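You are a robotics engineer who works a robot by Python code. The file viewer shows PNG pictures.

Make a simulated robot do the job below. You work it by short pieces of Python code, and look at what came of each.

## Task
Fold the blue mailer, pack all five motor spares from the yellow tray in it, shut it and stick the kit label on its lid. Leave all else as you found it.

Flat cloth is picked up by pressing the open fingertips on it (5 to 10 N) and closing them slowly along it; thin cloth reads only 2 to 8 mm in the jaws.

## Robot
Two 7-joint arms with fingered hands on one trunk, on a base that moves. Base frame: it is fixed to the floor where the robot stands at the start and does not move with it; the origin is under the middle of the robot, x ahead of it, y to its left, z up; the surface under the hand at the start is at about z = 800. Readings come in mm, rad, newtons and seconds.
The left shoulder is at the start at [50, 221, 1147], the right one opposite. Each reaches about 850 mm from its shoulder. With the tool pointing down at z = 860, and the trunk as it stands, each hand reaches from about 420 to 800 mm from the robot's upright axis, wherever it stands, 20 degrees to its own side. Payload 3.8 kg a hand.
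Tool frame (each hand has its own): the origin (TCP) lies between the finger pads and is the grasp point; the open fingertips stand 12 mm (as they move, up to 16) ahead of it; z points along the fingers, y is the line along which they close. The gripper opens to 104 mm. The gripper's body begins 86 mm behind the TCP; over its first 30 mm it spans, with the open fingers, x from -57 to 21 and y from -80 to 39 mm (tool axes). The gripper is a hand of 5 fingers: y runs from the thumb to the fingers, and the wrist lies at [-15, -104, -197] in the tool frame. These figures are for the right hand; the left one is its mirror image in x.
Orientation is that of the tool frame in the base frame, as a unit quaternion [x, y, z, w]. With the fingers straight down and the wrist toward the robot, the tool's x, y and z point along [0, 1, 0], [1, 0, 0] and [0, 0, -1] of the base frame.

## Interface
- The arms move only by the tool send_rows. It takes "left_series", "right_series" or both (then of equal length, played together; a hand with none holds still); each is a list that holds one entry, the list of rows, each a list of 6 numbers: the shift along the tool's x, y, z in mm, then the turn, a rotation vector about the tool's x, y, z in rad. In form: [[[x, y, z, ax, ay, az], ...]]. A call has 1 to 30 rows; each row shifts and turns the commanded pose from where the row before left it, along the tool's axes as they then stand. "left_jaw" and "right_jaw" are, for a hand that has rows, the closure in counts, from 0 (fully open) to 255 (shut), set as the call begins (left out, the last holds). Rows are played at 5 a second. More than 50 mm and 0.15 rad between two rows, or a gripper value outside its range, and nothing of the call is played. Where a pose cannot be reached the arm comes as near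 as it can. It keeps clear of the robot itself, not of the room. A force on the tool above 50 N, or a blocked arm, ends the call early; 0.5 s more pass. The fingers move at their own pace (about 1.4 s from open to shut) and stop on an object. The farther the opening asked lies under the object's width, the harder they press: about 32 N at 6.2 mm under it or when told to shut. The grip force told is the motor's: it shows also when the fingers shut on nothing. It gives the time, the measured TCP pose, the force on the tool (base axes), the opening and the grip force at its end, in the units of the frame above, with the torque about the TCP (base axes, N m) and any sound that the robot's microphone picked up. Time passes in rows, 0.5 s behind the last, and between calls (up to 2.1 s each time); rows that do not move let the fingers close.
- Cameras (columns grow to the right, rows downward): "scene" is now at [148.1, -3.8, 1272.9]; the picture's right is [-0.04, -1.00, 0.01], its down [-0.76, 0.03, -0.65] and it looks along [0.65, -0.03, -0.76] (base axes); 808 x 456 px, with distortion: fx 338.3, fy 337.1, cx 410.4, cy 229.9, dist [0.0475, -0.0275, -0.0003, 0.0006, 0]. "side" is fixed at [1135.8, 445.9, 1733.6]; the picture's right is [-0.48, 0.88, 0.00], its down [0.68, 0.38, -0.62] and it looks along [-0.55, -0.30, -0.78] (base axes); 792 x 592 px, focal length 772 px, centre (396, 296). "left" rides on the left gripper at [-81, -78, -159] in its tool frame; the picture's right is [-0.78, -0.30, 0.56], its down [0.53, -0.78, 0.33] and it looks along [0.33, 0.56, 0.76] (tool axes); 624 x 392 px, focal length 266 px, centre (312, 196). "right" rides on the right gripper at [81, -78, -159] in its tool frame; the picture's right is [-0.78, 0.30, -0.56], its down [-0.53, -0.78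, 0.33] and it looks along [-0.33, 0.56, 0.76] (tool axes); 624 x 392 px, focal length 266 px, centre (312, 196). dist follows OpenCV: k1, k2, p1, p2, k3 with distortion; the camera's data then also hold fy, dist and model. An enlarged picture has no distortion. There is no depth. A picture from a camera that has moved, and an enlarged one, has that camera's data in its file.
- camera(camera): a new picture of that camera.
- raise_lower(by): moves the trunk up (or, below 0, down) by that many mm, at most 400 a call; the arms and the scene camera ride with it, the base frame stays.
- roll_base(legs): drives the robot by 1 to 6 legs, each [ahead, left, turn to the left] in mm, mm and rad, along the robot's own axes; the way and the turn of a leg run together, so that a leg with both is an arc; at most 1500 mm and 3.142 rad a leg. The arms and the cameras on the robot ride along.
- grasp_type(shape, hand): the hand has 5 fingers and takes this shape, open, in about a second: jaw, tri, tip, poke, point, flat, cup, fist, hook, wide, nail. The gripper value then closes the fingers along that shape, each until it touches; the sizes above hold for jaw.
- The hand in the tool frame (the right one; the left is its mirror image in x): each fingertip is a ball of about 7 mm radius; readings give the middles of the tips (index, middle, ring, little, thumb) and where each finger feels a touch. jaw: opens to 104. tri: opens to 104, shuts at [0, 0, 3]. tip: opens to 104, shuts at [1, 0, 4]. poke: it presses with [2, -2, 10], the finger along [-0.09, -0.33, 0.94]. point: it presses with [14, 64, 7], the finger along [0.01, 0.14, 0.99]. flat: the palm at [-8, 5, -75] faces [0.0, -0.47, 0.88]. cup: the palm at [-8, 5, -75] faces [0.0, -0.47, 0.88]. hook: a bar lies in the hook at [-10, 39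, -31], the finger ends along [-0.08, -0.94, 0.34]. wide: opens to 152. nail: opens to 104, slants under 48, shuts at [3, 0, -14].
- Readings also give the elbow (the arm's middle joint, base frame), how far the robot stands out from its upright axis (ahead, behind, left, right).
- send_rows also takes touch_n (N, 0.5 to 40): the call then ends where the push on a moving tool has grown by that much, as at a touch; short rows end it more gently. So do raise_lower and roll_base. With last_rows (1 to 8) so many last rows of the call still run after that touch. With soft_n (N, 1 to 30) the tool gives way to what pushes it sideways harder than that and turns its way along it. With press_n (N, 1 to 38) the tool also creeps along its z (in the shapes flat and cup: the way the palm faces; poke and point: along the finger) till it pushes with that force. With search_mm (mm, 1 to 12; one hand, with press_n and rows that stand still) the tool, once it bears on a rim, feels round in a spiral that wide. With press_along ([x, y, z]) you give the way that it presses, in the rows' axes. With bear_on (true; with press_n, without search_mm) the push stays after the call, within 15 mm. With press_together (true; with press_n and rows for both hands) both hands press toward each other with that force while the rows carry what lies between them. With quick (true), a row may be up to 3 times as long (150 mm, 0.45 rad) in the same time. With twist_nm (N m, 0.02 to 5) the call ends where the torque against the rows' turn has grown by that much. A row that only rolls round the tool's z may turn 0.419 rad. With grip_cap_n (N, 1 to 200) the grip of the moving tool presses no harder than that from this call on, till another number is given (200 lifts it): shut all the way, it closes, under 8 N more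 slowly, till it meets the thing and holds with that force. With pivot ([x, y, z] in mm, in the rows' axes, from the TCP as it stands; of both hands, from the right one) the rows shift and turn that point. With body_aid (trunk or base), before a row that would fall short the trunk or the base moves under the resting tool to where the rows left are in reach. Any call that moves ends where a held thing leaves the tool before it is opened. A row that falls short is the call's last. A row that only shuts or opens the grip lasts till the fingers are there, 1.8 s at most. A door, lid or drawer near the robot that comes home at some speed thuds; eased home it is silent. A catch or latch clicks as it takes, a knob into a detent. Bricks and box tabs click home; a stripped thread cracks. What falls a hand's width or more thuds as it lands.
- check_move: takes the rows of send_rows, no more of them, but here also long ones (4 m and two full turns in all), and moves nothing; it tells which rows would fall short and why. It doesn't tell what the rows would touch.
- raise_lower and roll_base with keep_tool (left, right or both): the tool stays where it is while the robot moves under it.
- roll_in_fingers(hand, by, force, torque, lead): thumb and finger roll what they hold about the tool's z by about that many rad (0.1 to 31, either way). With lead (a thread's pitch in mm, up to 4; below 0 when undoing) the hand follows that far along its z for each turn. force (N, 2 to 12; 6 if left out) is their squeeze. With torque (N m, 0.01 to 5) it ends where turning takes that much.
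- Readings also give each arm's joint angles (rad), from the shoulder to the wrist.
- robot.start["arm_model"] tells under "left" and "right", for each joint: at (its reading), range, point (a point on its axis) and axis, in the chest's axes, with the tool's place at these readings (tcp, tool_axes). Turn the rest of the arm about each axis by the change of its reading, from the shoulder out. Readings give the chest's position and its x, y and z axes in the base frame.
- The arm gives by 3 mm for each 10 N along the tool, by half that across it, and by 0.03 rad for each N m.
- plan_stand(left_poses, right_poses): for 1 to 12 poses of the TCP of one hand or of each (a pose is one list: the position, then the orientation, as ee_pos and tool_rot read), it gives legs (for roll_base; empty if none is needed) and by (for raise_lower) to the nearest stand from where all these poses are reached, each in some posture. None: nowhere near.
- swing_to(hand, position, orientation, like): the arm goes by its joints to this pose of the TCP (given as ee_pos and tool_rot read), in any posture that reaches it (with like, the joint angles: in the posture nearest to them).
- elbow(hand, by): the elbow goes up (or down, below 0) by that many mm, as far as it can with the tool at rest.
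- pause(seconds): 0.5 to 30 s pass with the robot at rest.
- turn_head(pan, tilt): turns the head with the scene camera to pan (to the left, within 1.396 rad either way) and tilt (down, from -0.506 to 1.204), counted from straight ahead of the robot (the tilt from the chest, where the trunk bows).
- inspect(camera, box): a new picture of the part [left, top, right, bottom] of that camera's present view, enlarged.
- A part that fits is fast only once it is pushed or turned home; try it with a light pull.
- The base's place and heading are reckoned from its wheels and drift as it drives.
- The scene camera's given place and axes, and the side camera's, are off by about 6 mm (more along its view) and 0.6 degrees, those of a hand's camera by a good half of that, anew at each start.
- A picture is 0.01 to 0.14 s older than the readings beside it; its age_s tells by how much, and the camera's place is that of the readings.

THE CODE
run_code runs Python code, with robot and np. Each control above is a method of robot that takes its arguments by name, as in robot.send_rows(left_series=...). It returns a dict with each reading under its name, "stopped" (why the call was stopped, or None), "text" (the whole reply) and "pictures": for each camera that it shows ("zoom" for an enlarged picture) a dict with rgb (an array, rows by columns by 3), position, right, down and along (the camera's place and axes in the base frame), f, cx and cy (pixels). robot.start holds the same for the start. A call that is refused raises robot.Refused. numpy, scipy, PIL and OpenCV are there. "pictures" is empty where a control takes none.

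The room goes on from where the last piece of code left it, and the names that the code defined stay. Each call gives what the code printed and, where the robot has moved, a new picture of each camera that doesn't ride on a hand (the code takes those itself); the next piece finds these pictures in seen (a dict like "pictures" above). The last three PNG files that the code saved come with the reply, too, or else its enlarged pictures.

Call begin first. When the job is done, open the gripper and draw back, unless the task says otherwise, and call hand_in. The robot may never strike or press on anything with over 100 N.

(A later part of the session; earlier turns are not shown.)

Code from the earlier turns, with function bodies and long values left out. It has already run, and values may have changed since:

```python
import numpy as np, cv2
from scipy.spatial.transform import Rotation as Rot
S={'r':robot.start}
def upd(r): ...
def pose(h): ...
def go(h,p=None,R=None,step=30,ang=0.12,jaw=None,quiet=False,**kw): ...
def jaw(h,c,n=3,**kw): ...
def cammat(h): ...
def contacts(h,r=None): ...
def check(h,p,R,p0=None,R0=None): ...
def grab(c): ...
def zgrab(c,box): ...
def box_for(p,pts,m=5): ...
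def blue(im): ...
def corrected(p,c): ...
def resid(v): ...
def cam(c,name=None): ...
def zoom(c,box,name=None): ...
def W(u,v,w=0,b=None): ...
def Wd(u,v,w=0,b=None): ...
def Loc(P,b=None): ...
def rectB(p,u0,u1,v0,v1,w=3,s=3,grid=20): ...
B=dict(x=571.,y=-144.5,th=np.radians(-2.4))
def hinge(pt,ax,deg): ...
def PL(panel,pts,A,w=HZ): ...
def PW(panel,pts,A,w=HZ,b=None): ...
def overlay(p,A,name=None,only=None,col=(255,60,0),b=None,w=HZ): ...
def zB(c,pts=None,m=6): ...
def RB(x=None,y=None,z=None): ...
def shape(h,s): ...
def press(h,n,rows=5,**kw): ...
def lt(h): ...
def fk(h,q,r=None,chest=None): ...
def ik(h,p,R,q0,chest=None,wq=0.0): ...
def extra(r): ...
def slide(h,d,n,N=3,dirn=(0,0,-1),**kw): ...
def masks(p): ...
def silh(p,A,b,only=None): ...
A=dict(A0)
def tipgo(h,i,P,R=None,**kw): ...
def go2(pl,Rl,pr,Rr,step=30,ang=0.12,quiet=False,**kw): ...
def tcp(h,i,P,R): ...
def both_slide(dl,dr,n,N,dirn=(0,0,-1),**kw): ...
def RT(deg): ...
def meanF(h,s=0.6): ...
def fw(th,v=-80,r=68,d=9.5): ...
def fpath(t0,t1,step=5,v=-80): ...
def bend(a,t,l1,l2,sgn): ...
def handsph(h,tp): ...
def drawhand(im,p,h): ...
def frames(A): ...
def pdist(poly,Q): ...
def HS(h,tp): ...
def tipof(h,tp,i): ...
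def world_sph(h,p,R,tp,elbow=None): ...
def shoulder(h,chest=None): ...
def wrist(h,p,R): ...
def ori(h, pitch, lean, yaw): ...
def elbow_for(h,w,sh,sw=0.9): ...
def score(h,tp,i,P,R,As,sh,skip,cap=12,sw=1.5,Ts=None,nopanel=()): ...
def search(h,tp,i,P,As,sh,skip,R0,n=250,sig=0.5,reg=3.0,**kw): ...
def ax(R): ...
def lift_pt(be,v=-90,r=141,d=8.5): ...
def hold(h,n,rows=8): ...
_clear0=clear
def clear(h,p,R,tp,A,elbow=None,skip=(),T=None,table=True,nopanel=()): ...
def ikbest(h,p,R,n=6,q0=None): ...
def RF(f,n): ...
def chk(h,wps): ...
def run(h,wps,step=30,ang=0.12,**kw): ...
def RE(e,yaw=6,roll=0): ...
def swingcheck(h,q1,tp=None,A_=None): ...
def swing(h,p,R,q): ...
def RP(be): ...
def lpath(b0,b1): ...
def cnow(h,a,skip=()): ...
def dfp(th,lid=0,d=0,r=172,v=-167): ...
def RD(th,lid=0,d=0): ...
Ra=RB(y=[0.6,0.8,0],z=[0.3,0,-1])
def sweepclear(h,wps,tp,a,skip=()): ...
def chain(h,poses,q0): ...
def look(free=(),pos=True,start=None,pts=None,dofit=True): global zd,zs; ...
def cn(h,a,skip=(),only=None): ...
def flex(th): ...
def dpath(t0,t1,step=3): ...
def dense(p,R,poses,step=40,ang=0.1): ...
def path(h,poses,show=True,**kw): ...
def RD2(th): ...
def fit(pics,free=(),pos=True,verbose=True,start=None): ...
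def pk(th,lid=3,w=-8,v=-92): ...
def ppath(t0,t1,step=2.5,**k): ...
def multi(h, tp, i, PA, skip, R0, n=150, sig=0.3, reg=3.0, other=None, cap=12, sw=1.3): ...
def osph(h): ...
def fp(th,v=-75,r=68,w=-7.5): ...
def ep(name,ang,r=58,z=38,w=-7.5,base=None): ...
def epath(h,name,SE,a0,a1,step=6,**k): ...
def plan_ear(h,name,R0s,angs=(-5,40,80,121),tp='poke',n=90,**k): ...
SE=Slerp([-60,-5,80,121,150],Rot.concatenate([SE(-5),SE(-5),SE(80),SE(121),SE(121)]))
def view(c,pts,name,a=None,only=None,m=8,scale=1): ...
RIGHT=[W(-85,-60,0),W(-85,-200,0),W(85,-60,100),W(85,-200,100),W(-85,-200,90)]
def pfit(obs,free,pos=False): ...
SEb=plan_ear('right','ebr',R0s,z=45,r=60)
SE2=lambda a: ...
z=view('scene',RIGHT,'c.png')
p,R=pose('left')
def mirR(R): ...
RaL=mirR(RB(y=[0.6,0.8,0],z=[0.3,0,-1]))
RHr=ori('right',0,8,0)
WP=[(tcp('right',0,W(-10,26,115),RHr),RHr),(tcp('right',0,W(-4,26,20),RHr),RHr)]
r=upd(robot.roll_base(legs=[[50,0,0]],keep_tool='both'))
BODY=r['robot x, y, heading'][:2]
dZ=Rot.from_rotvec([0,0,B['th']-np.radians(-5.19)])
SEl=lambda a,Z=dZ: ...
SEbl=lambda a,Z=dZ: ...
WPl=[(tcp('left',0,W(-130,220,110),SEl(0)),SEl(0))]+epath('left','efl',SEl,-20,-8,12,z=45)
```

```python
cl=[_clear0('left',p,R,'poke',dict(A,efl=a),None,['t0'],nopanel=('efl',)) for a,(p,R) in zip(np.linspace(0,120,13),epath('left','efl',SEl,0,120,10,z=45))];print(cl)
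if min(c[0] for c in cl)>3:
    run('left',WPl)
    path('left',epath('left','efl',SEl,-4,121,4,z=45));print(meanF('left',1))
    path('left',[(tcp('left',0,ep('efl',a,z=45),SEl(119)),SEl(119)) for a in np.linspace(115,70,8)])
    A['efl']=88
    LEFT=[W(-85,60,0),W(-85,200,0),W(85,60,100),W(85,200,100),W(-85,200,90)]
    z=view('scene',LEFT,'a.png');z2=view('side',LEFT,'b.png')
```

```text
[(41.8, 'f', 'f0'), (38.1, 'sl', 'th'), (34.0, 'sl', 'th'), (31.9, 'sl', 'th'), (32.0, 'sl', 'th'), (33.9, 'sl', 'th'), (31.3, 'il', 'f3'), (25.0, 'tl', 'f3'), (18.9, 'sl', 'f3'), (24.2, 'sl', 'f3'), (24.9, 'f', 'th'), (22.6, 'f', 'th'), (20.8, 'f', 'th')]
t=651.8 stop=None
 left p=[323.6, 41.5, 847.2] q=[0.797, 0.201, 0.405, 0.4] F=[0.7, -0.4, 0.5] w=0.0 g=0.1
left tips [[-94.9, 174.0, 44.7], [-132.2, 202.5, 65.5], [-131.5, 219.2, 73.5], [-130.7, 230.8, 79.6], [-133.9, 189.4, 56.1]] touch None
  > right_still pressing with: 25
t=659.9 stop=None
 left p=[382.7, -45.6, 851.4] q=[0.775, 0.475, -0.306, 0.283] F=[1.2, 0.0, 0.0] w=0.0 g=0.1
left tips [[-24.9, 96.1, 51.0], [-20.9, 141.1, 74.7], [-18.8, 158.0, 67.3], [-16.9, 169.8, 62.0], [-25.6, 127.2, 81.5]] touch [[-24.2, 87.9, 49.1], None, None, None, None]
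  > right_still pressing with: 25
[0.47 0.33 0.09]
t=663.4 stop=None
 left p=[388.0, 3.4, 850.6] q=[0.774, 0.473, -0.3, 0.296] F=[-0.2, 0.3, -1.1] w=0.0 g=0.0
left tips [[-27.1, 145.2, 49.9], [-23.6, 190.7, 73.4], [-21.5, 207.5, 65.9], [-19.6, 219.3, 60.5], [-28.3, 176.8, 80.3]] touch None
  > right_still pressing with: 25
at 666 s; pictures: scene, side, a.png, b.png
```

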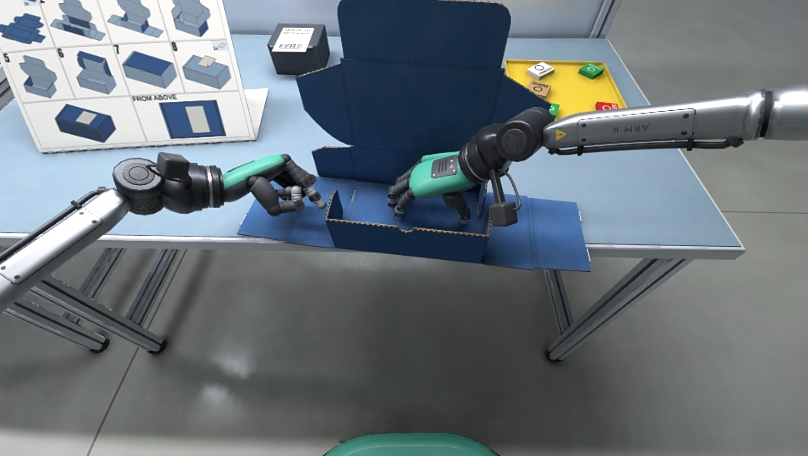

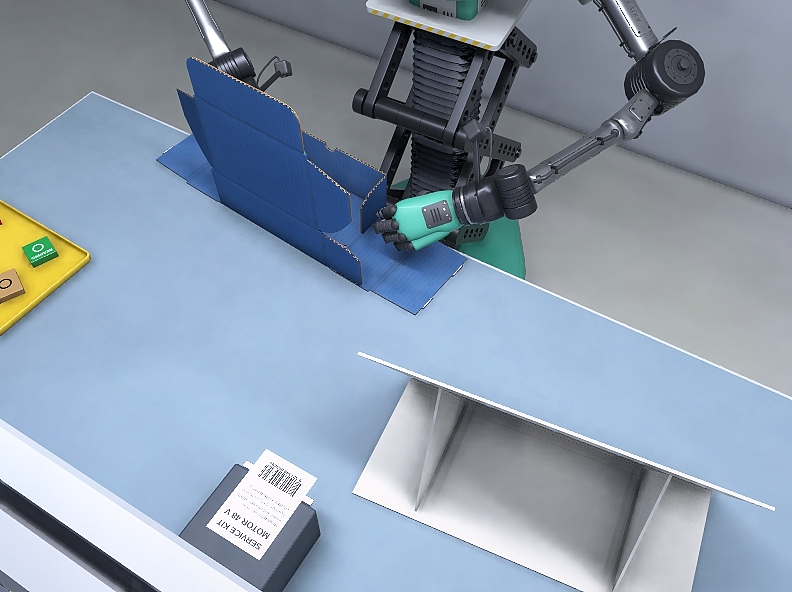

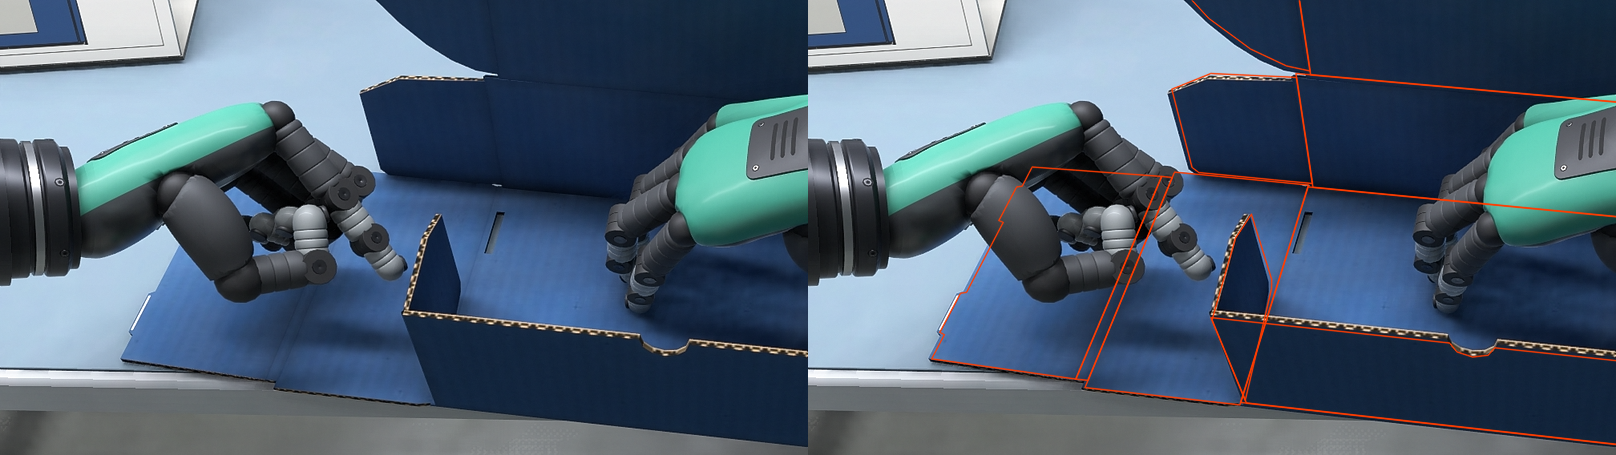

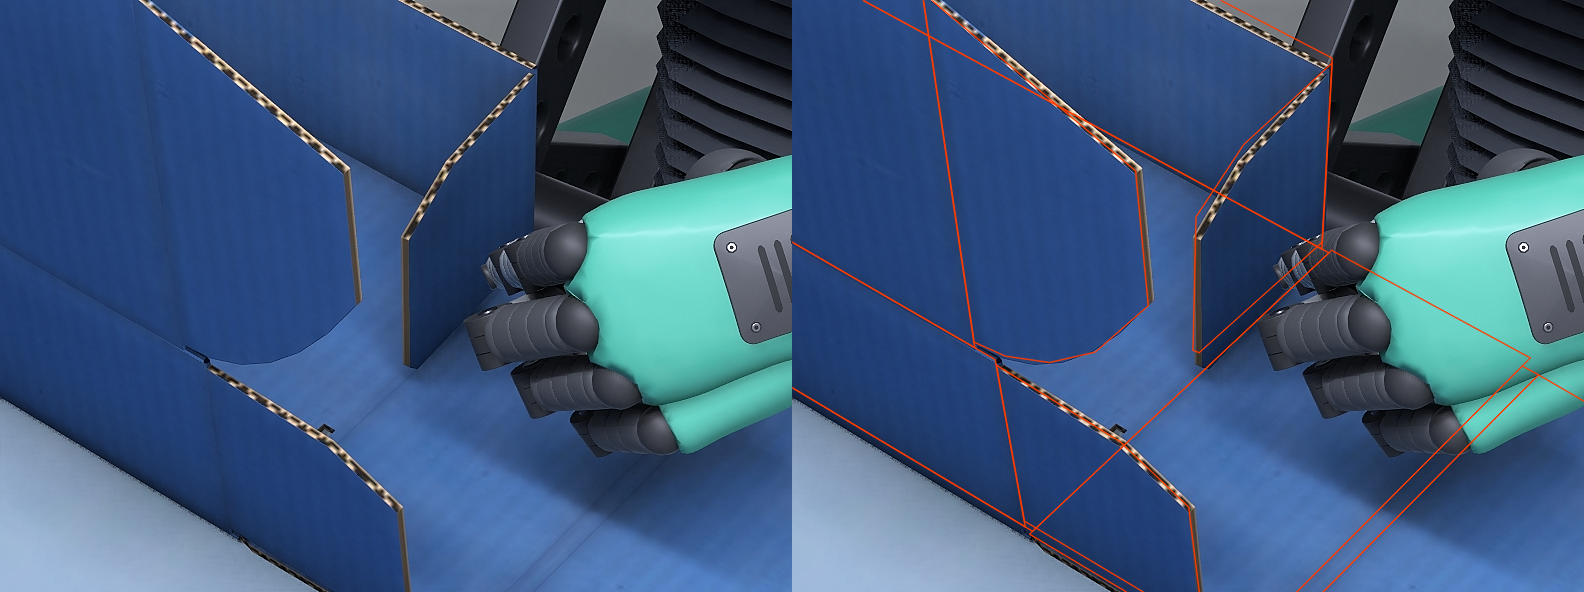

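```python
A.update(f=87.5,efl=87)
WP=[(tcp('left',0,W(0,228,55),SEbl(0)),SEbl(0)),(tcp('left',0,W(105,222,50),SEbl(0)),SEbl(0)),(tcp('left',0,ep('ebl',-14,z=45,r=60),SEbl(0)),SEbl(0))]
print(sweepclear('left',WP,'poke',A))
X,rad,tag=world_sph('left',*WP[1],'poke');print('max x,y of hand',(X+rad[:,None]).max(0))
if chk('left',WP+epath('left','ebl',SEbl,0,121,30,z=45,r=60)):
    run('left',WP,step=20)
    path('left',epath('left','ebl',SEbl,-6,118,4,z=45,r=60,base=dict(A,b=90)));print(meanF('left',1))
    path('left',[(tcp('left',0,ep('ebl',a,z=45,r=60),SEbl(120)),SEbl(120)) for a in np.linspace(113,75,8)])
    p,R=pose('left');go('left',p+Wd(-20,60,10),quiet=True)
    A['ebl']=90;look(['lid']);z=view('scene',LEFT,'a.png');z2=view('side',LEFT,'b.png')
```

```text
(3.8, 'ebl', 'th', [103.0, 177.0, 45.0])
max x,y of hand [ 592.9741366   313.68899121 1018.66728573]
left hand would fall short: row 4 (row 4: the arm is stretched; short by 12.0 mm and 0.0 rad; another posture of the arm reaches the last pose; with body_aid the robot looks for a place from which the rows are in reach)
at 668 s; pictures: scene, side
```

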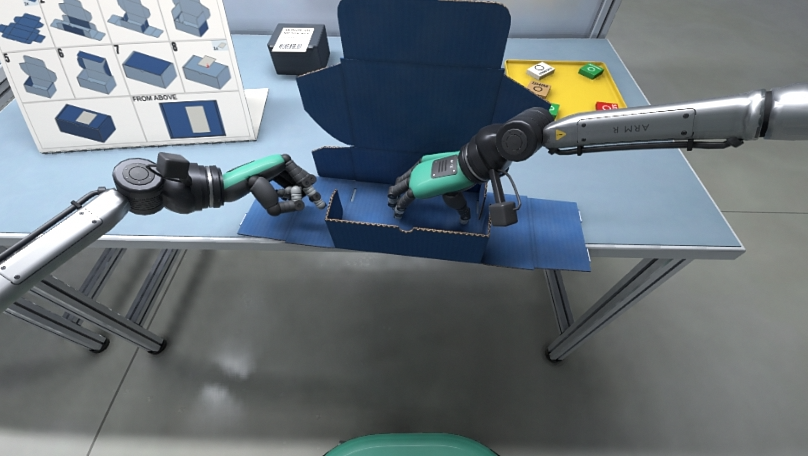

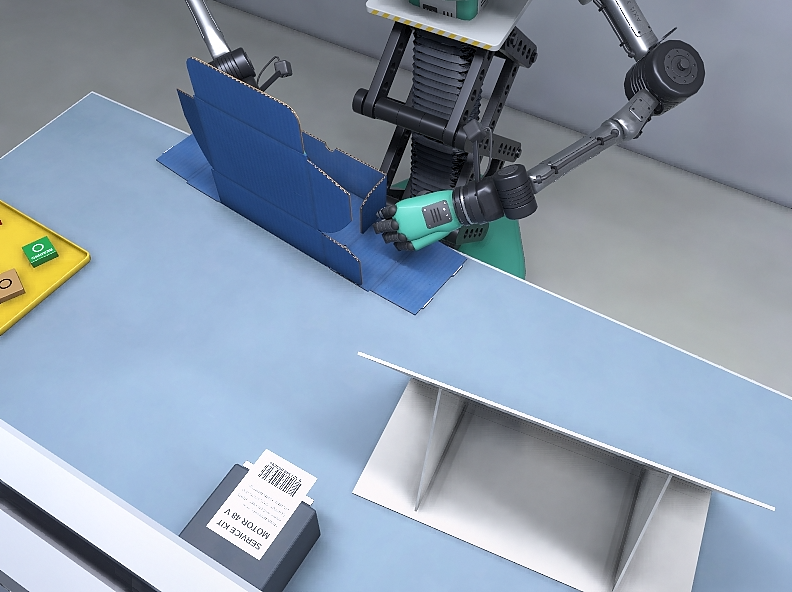

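```python
def drive(dx,dy=0,keep='both'):
    global BODY
    r=upd(robot.roll_base(legs=[[dx,dy,0]],**({'keep_tool':keep} if keep else {}))); extra(r); print(r['robot x, y, heading'],r['stopped']);BODY=r['robot x, y, heading'][:2];return r
drive(35);hold('right',25,4)
if chk('left',WP+epath('left','ebl',SEbl,0,121,30,z=45,r=60)):
    run('left',WP,step=20)
    path('left',epath('left','ebl',SEbl,-6,118,4,z=45,r=60,base=dict(A,b=90)));print(meanF('left',1))
    path('left',[(tcp('left',0,ep('ebl',a,z=45,r=60),SEbl(120)),SEbl(120)) for a in np.linspace(113,75,8)])
    p,R=pose('left');go('left',p+Wd(-20,60,10),quiet=True)
    A['ebl']=90;look(['lid']);z=view('scene',LEFT,'a.png');z2=view('side',LEFT,'b.png')
```

```text
> right_still pressing with: 25
[-72.5, -139.0, 0.003] None
t=673.1 stop=None
 right p=[391.3, -177.5, 812.2] q=[0.074, 0.994, 0.007, 0.076] F=[-1.2, -3.1, 27.0] w=90.9 g=0.0
right tips [[-3.1, 23.8, 8.4], [14.1, 29.2, 12.0], [29.6, 29.8, 18.1], [42.2, 26.7, 38.6], [2.3, -90.4, 10.8]] touch [[-4.8, 29.5, 3.6], None, None, None, [-1.2, -95.2, 2.5]]
every row is in reach
t=676.9 stop=None
 left p=[520.3, 12.6, 844.0] q=[0.751, 0.439, -0.388, 0.306] F=[0.3, -0.5, 0.1] w=0.0 g=0.1
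left tips [[101.1, 174.0, 45.0], [111.3, 221.1, 59.8], [113.8, 236.4, 49.7], [115.9, 247.1, 42.4], [106.4, 208.8, 69.1]] touch None
  > right_still pressing with: 25
t=685.0 stop=None
 left p=[427.6, -49.8, 845.4] q=[0.705, 0.511, -0.237, 0.432] F=[-0.5, 0.7, -0.1] w=0.0 g=0.0
left tips [[22.0, 97.7, 45.4], [9.0, 145.5, 61.2], [8.7, 161.3, 51.5], [8.9, 172.5, 44.6], [4.5, 131.9, 70.0]] touch [[26.9, 89.4, 45.5], None, None, None, None]
  > right_still pressing with: 25
[-0.63  1.11  0.04]
t=688.6 stop=None
 left p=[433.9, -6.6, 850.2] q=[0.706, 0.504, -0.24, 0.435] F=[0.6, 0.4, 0.0] w=0.0 g=0.0
left tips [[18.6, 142.3, 50.9], [9.5, 189.5, 65.5], [9.5, 205.2, 55.7], [9.9, 216.2, 48.7], [5.6, 176.2, 74.0]] touch None
  > right_still pressing with: 25
B=(393.8,-147.6,-8.19 deg) {'f': 87.5, 'b': 86.5, 'efl': 87.0, 'efr': 85.2, 'ebl': 90.0, 'ebr': 92.1, 'lid': 1.9, 'dr': 18.0} cost 4447
at 696 s; pictures: scene, side, a.png, b.png
```

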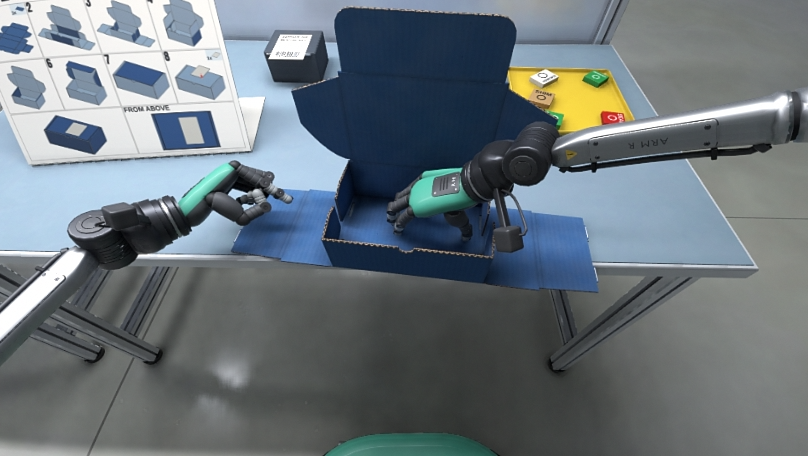

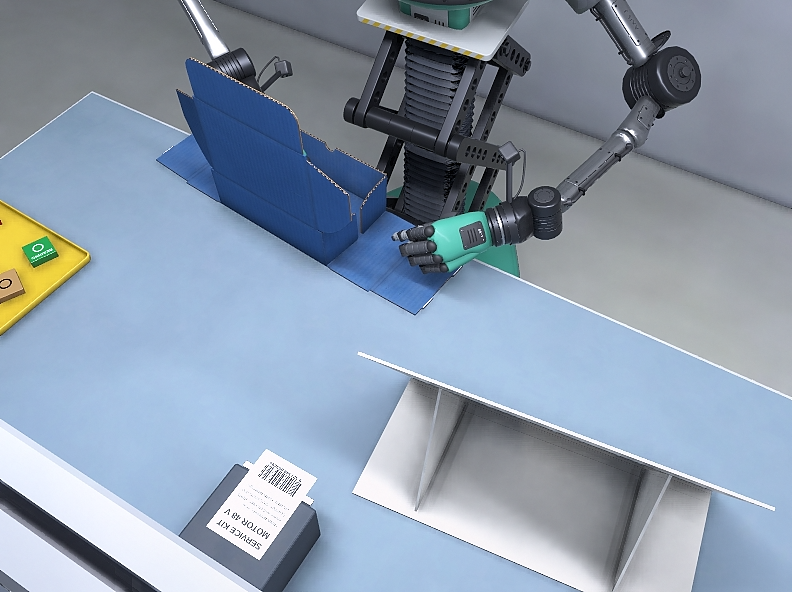

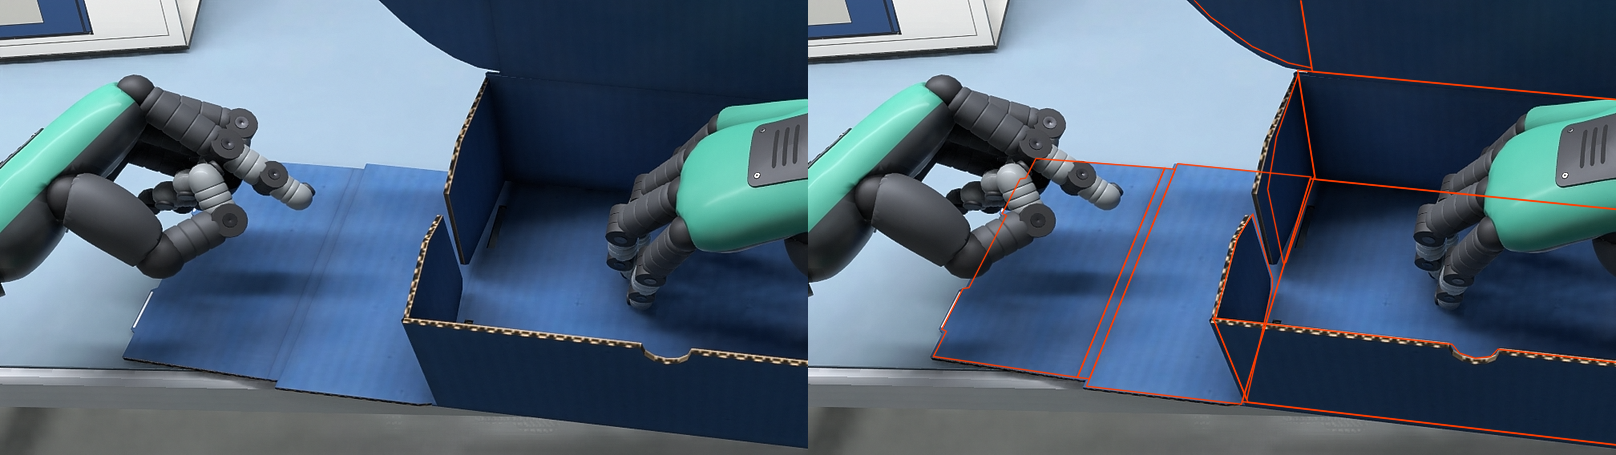

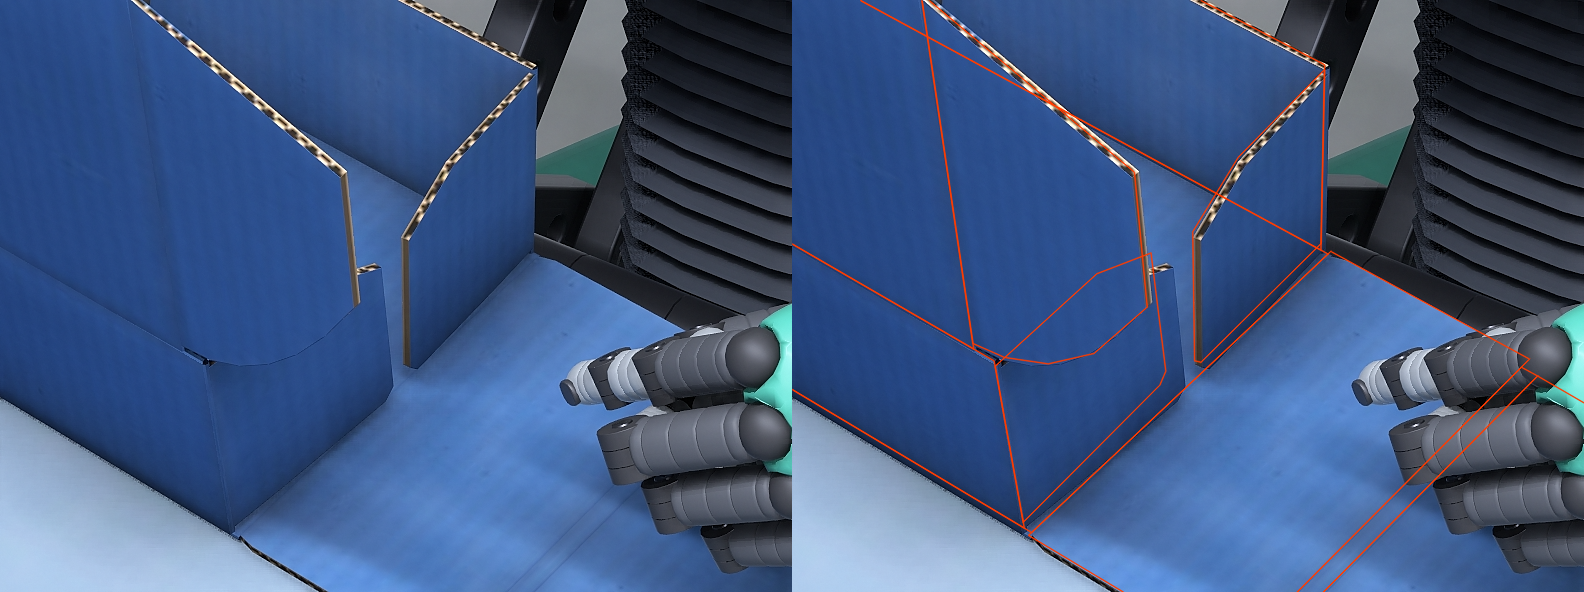

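```python
path('left',[(tcp('left',0,ep('ebl',a,z=45,r=60),SEbl(120)),SEbl(120)) for a in np.linspace(72,125,12)],show=False);meanF('left',1);lt('left')
path('left',[(tcp('left',0,ep('ebl',a,z=45,r=60),SEbl(120)),SEbl(120)) for a in np.linspace(120,70,8)],show=False)
path('left',[(tcp('left',0,ep('efl',a,z=45),SEl(119)),SEl(119)) for a in np.linspace(68,124,12)],show=False);meanF('left',1);lt('left')
path('left',[(tcp('left',0,ep('efl',a,z=45),SEl(119)),SEl(119)) for a in np.linspace(120,70,8)],show=False)
p,R=pose('left');go('left',p+Wd(-10,60,10),quiet=True)
A.update(ebl=90,efl=90);z=view('scene',LEFT,'a.png');z2=view('side',LEFT,'b.png')
```

```text
> right_still pressing with: 25
left tips [[27.1, 93.0, 50.1], [15.1, 140.9, 64.6], [15.1, 156.5, 54.7], [15.5, 167.6, 47.7], [12.0, 127.1, 73.6]] touch [[30.7, 84.7, 48.7], None, None, None, None]
  > right_still pressing with: 25
  > right_still pressing with: 25
left tips [[-23.9, 92.2, 49.2], [-23.0, 139.5, 71.8], [-21.0, 156.3, 64.2], [-19.2, 168.0, 58.6], [-27.2, 126.3, 79.2]] touch [[-23.0, 84.4, 45.0], None, None, None, None]
  > right_still pressing with: 25
at 715 s; pictures: scene, side, a.png, b.png
```

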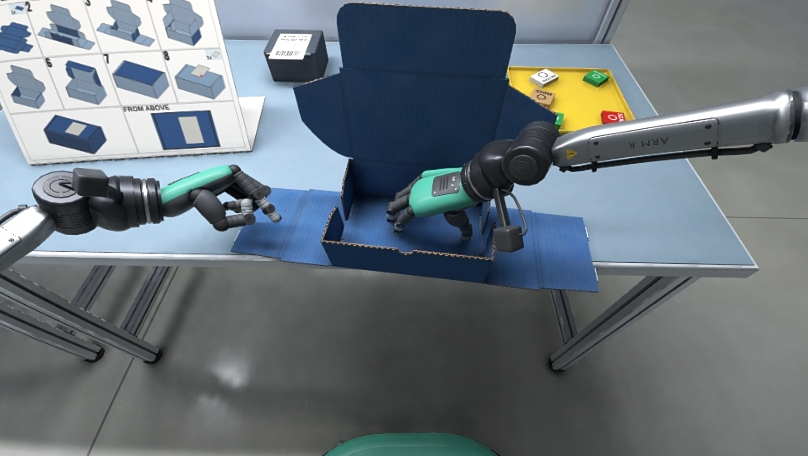

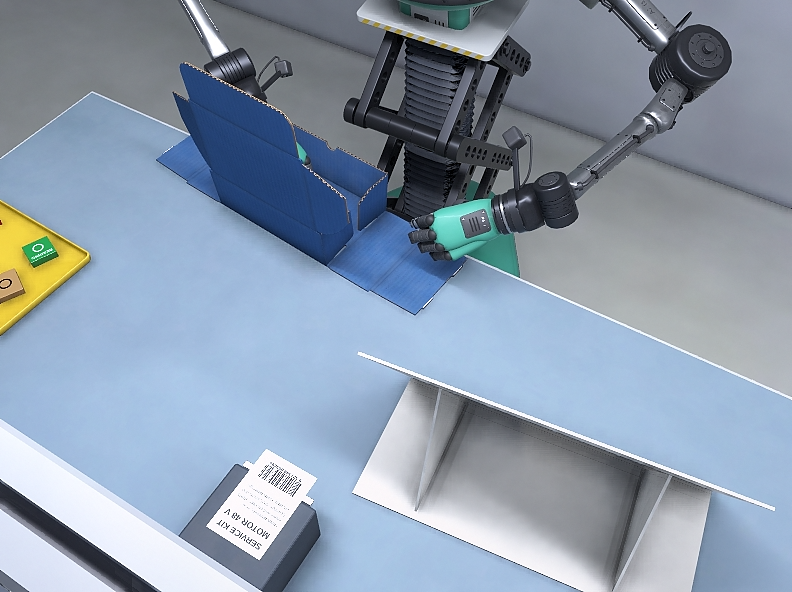

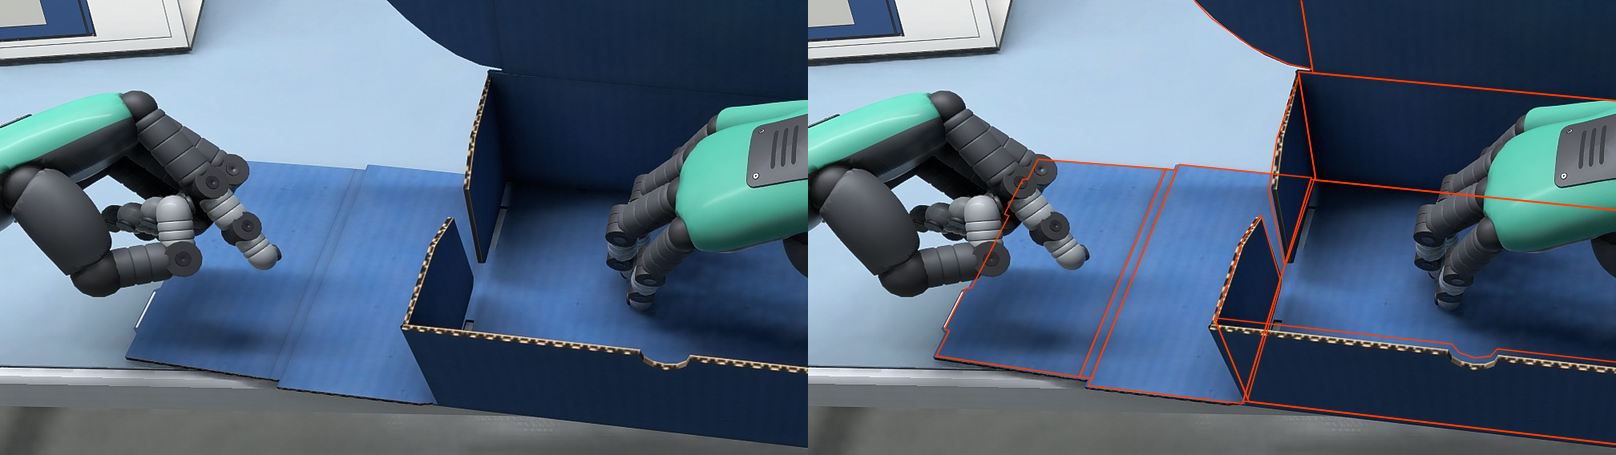

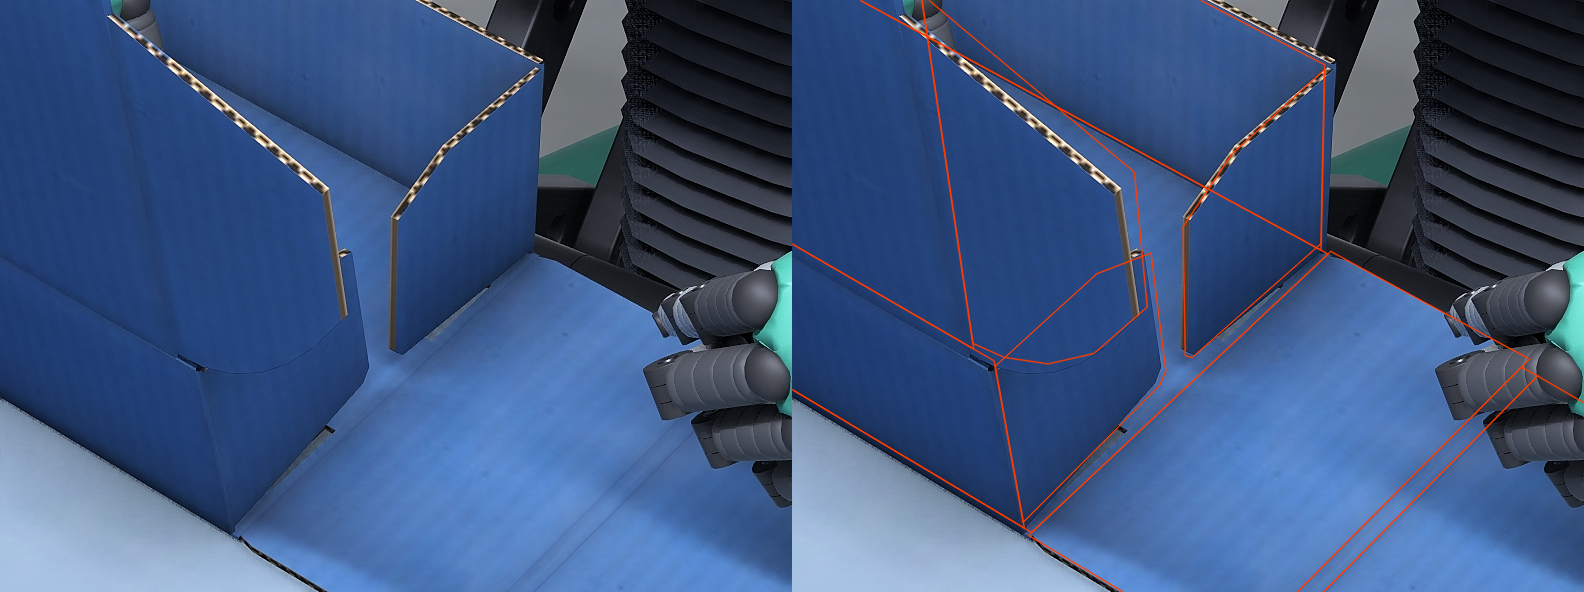

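```python
A.update(f=85,b=84.5)
p,R=pose('right');go('right',p+[0,0,12],quiet=True)
jaw('right',100,5);print(S['r']['right_fingertips'],S['r']['right_width'])
RL=RB(y=[1,-0.3,0],z=[0.1,-0.2,-1])
WP=[(tcp('left',0,W(40,245,70),RL),RL),(tcp('left',0,W(90,245,40),RL),RL),(tcp('left',0,W(90,245,14),RL),RL)]
print(sweepclear('left',WP,'poke',A))
if chk('left',WP):
    run('left',WP)
    tipgo('left',0,W(90,245,2),step=2,touch_n=1.5,quiet=True)
    slide('left',[0,0,0],4,N=2)
    slide('left',Wd(-40,0,0),14,N=2)
    p,R=pose('left');go('left',p+[6,0,15],quiet=True);go('left',p+[0,0,70],quiet=True)
    B['th']+=np.radians(5);B['x']-=6
    look(['lid'])
```

```text
[[6.4, 38.8, 3.6], [-11.0, 37.8, 3.9], [-28.3, 39.8, 0.0], [-41.8, 41.2, -12.3], [-0.7, -39.7, 3.5]] 61.6
(6.1, 'table', 't0', [89.0, 248.0, 17.0])
every row is in reach
t=723.7 stop=None
 left p=[514.4, 84.4, 819.9] q=[0.834, 0.54, -0.028, 0.106] F=[-0.6, 0.1, -1.0] w=0.0 g=0.1
left tips [[86.8, 244.1, 17.1], [81.2, 265.5, 63.7], [81.8, 283.4, 68.5], [82.6, 296.1, 71.8], [78.0, 250.5, 60.6]] touch None
t=726.6 stop=None
 left p=[518.1, 83.5, 809.6] q=[0.834, 0.54, -0.028, 0.106] F=[0.5, -0.4, 1.2] w=0.0 g=0.1
  > left_mean force: [0.41, 0.24, 1.18]
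  > right_mean force: [0.27, 0.01, 0.92]
left tips [[88.3, 243.7, 7.8], [85.0, 265.2, 53.4], [85.6, 283.1, 58.2], [86.4, 295.7, 61.5], [80.4, 249.5, 49.8]] touch [[92.7, 245.7, 0.9], None, None, None, None]
t=729.8 stop=None
 left p=[479.4, 90.0, 810.2] q=[0.834, 0.54, -0.027, 0.106] F=[1.4, 0.1, 0.9] w=0.0 g=0.1
left tips [[47.5, 245.3, 8.8], [45.7, 266.0, 54.0], [46.2, 283.9, 58.8], [47.1, 296.6, 62.1], [41.1, 250.4, 50.4]] touch [[46.6, 245.7, 3.4], None, None, None, None]
B=(388.0,-149.2,-3.77 deg) {'f': 85.0, 'b': 84.5, 'efl': 90.0, 'efr': 85.2, 'ebl': 90.0, 'ebr': 92.1, 'lid': 2.3, 'dr': 18.0} cost 2576
at 731 s; pictures: scene, side, a.png, b.png
```

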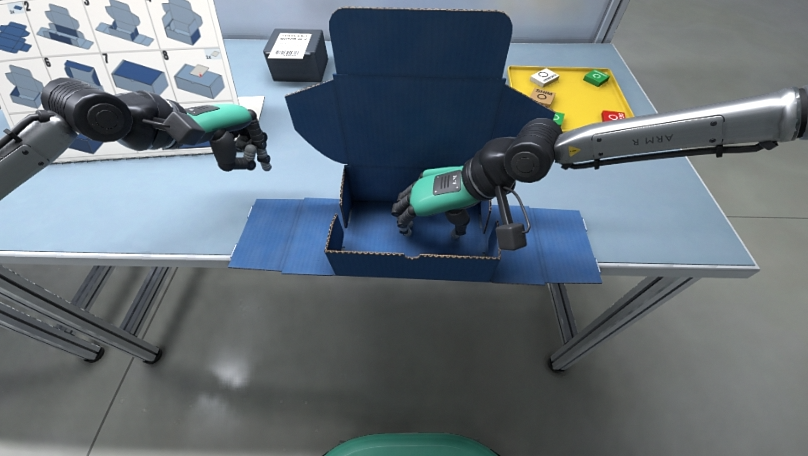

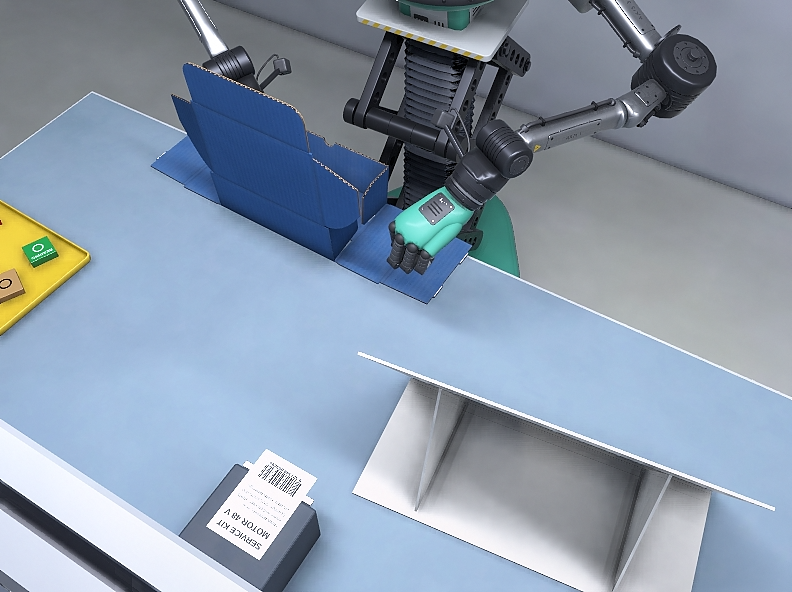

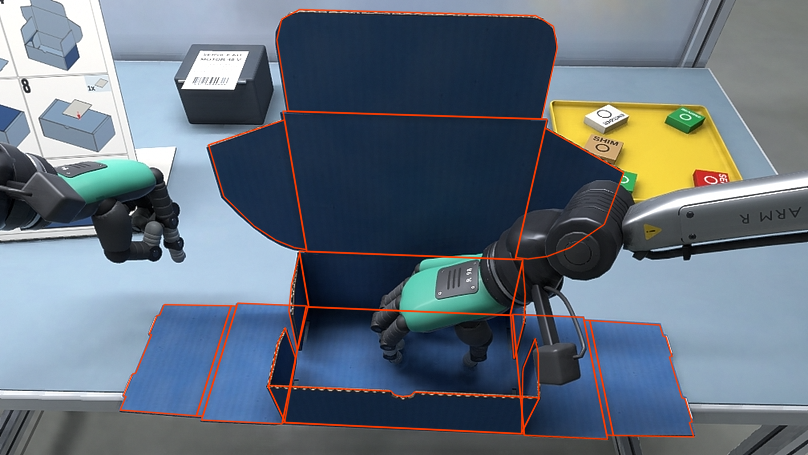

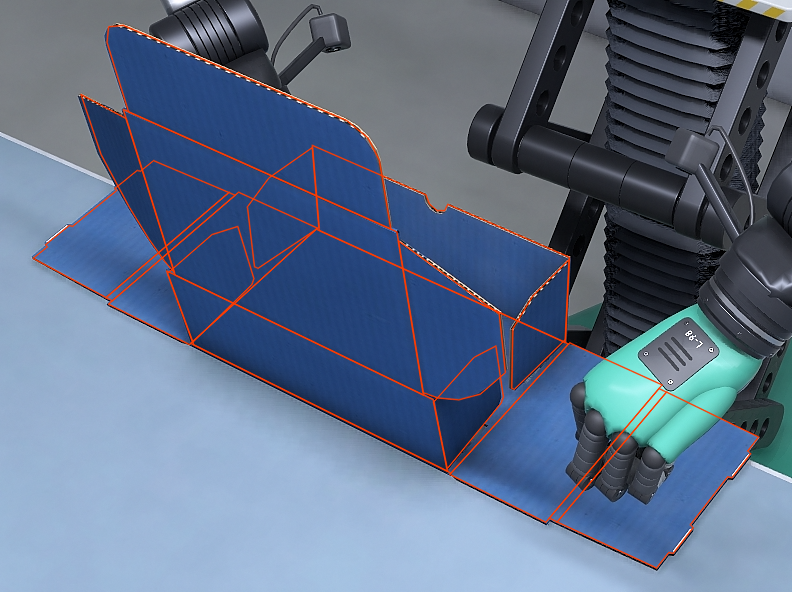

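```python
RHr=ori('right',0,7,0)
tipgo('right',0,W(2,-16,20),RHr,quiet=True);print(cn('right',A))
drive(-80)
tipgo('right',0,W(2,-16,3),RHr,step=3,touch_n=3,quiet=True);hold('right',22)
def sp(side,th,r=66,u=-65,w=-7.5):
    s=1 if side=='l' else -1
    return PW('s'+side,[(u,s*(120.5+r))],{'s'+side:th},w=w)[0]
PA=[(sp('l',th),dict(A,sl=max(th,0))) for th in(-2,25,55,88)]
oth=osph('right');res=[]
for tp,R0 in(('point',mirR(RE(15,4))),('point',mirR(RB(y=[0.3,-0.6,0.7],z=[0.8,0.5,0.2]))),('point',mirR(RB(y=[0,0,1],z=[0.8,0.5,0.2]))),('poke',mirR(RB(y=[-0.2,0.3,1],z=[0.8,0.4,0.3])))):
    R,b=multi('left',tp,0,PA,['t0'],R0,other=oth,n=90,reg=4,cap=6);print(tp,b,ax(R));res.append((tp,R))
```

```text
(0.5, 'ebr', 'th')
[-152.5, -138.6, 0.006] None
t=737.7 stop=None
 right p=[390.7, -203.1, 814.1] q=[0.032, 0.997, 0.004, 0.065] F=[-2.4, -1.2, 21.1] w=62.3 g=0.0
right tips [[0.8, -15.8, 10.4], [18.2, -14.3, 12.0], [34.2, -13.8, 18.2], [45.9, -12.5, 32.2], [6.3, -93.7, 10.4]] touch [[-2.6, -12.9, 2.5], None, None, None, [4.6, -98.7, 2.5]]
point (-0.7, (0.7, 'sl', 'f0'), 480, 67, 'other', 132) x[-0.18, 0.32, 0.93] y[-0.28, -0.92, 0.26] z[0.94, -0.22, 0.26]
point (3.6, (6.1, 'sl', 'f0'), 534, 85, 'other', 131) x[0.39, 0.02, -0.92] y[0.54, 0.81, 0.25] z[0.75, -0.59, 0.31]
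point (np.float64(-6.3), (-2.9, 'sl', 'f0'), 552, 86, 'other', 132) x[0.21, 0.85, 0.49] y[-0.02, -0.5, 0.87] z[0.98, -0.2, -0.09]
poke (-9.1, (-6.6, 'sl', 'f0'), 426, 58, 'other', 132) x[0.42, 0.85, 0.31] y[0.15, -0.4, 0.9] z[0.9, -0.33, -0.3]
at 738 s; pictures: scene, side
```

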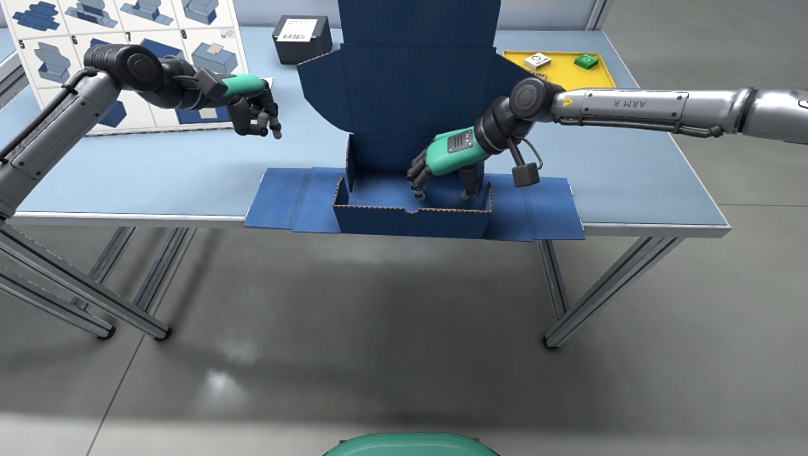

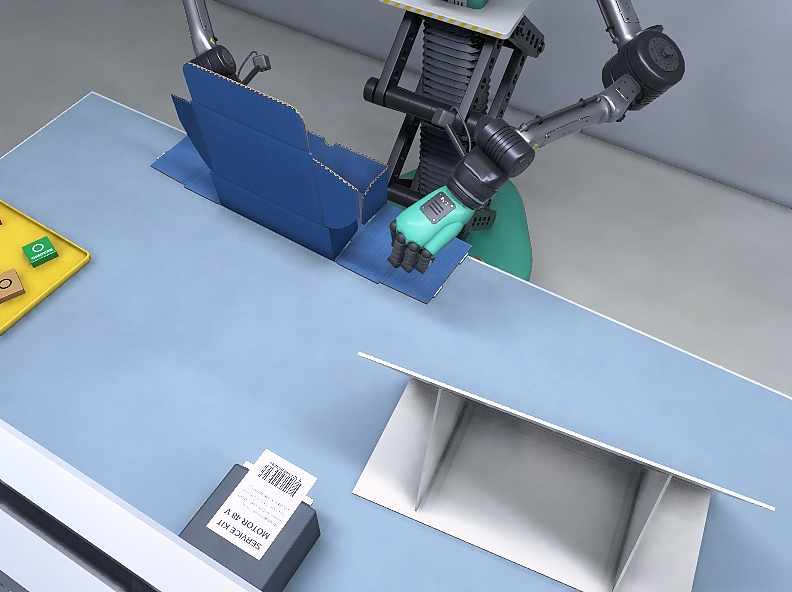

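```python
RS1=RB(y=[0.54,0.81,0.2],z=[0.76,-0.59,0.26])
shape('left','point')
Rm=RB(y=[0.8,0.5,0.3],z=[0.45,-0.55,-0.65])
WP=[(tcp('left',0,W(-110,230,110),Rm),Rm),(tcp('left',0,W(-115,215,20),RS1),RS1),(tcp('left',0,W(-100,205,-14),RS1),RS1)]
print(sweepclear('left',WP,'point',A),S['r']['left_joint angles'])
if chk('left',WP+[(tcp('left',0,sp('l',th),RS1),RS1) for th in(-4,30,60,88)]):
    run('left',WP);tipgo('left',0,sp('l',-4),RS1,touch_n=3,step=6);lt('left')
    z=view('scene',[W(-130,60,0),W(-130,300,0),W(85,60,170),W(85,300,0)],'a.png');cam('left','b.png')
```

```text
(18.5, 'sl', 't0', [-131.0, 150.0, -40.0]) [0.953, 0.826, -0.714, 1.468, 1.237, -0.951, -0.031]
left hand would fall short: row 4 (row 4: joint 4 at its end (1 is at the shoulder); short by 11.0 mm and 0.035 rad; another posture of the arm reaches the last pose; with body_aid the robot looks for a place from which the rows are in reach)
at 739 s; pictures: scene, side
```

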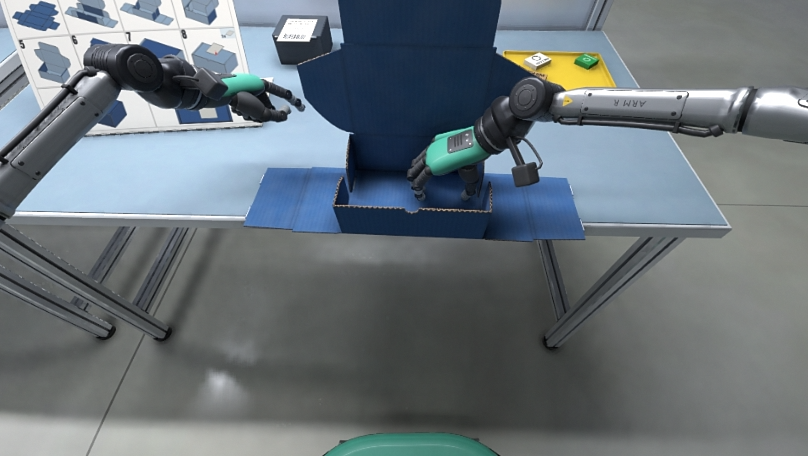

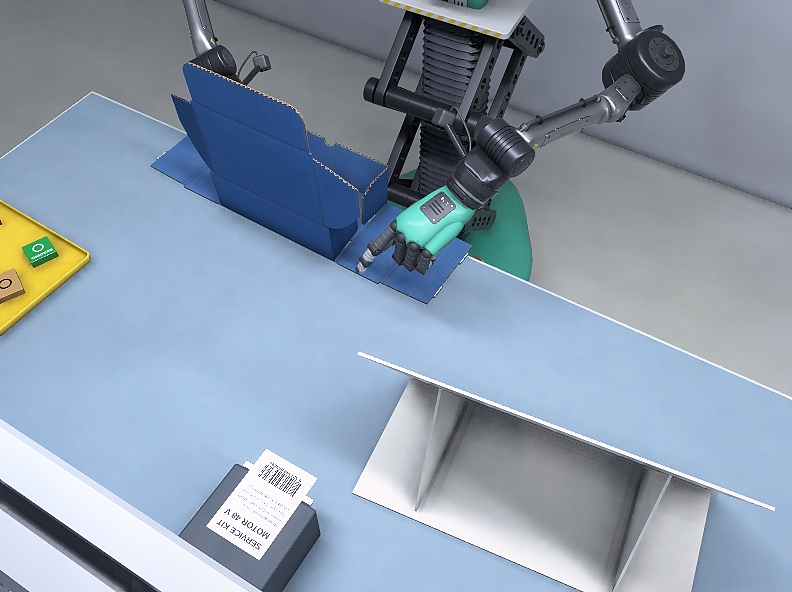

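```python
WP=[(tcp('left',0,W(-100,270,65),Rm),Rm),(tcp('left',0,W(-112,230,10),RS1),RS1),(tcp('left',0,W(-100,205,-14),RS1),RS1)]
print(sweepclear('left',WP,'point',A))
if chk('left',WP+[(tcp('left',0,sp('l',th),RS1),RS1) for th in(-4,30,60,88)]):
    run('left',WP);tipgo('left',0,sp('l',-4),RS1,touch_n=3,step=6);lt('left')
    z=view('scene',[W(-130,60,0),W(-130,300,0),W(85,60,170),W(85,300,0)],'a.png');cam('left','b.png')
```

```text
(18.5, 'sl', 't0', [-131.0, 150.0, -40.0])
every row is in reach
t=743.9 stop=None
 left p=[266.2, 8.3, 760.7] q=[0.273, 0.542, -0.202, 0.769] F=[0.9, -0.5, -0.5] w=0.0 g=0.0
left tips [[-101.7, 199.9, -13.6], [-177.0, 177.5, -65.5], [-176.4, 177.7, -81.2], [-176.6, 181.2, -94.1], [-141.1, 190.2, -23.0]] touch None
  > right_still pressing with: 22
t=746.6 stop=None
 left p=[304.4, -6.9, 758.3] q=[0.277, 0.541, -0.201, 0.768] F=[-0.8, 0.2, 0.6] w=0.0 g=0.2
  > right_still pressing with: 22
left tips [[-62.4, 186.9, -15.5], [-137.7, 165.2, -67.8], [-137.1, 165.5, -83.5], [-137.2, 169.1, -96.3], [-101.8, 177.5, -25.1]] touch [[-53.6, 188.9, -15.3], None, None, None, None]
at 747 s; pictures: scene, side, a.png, b.png
```

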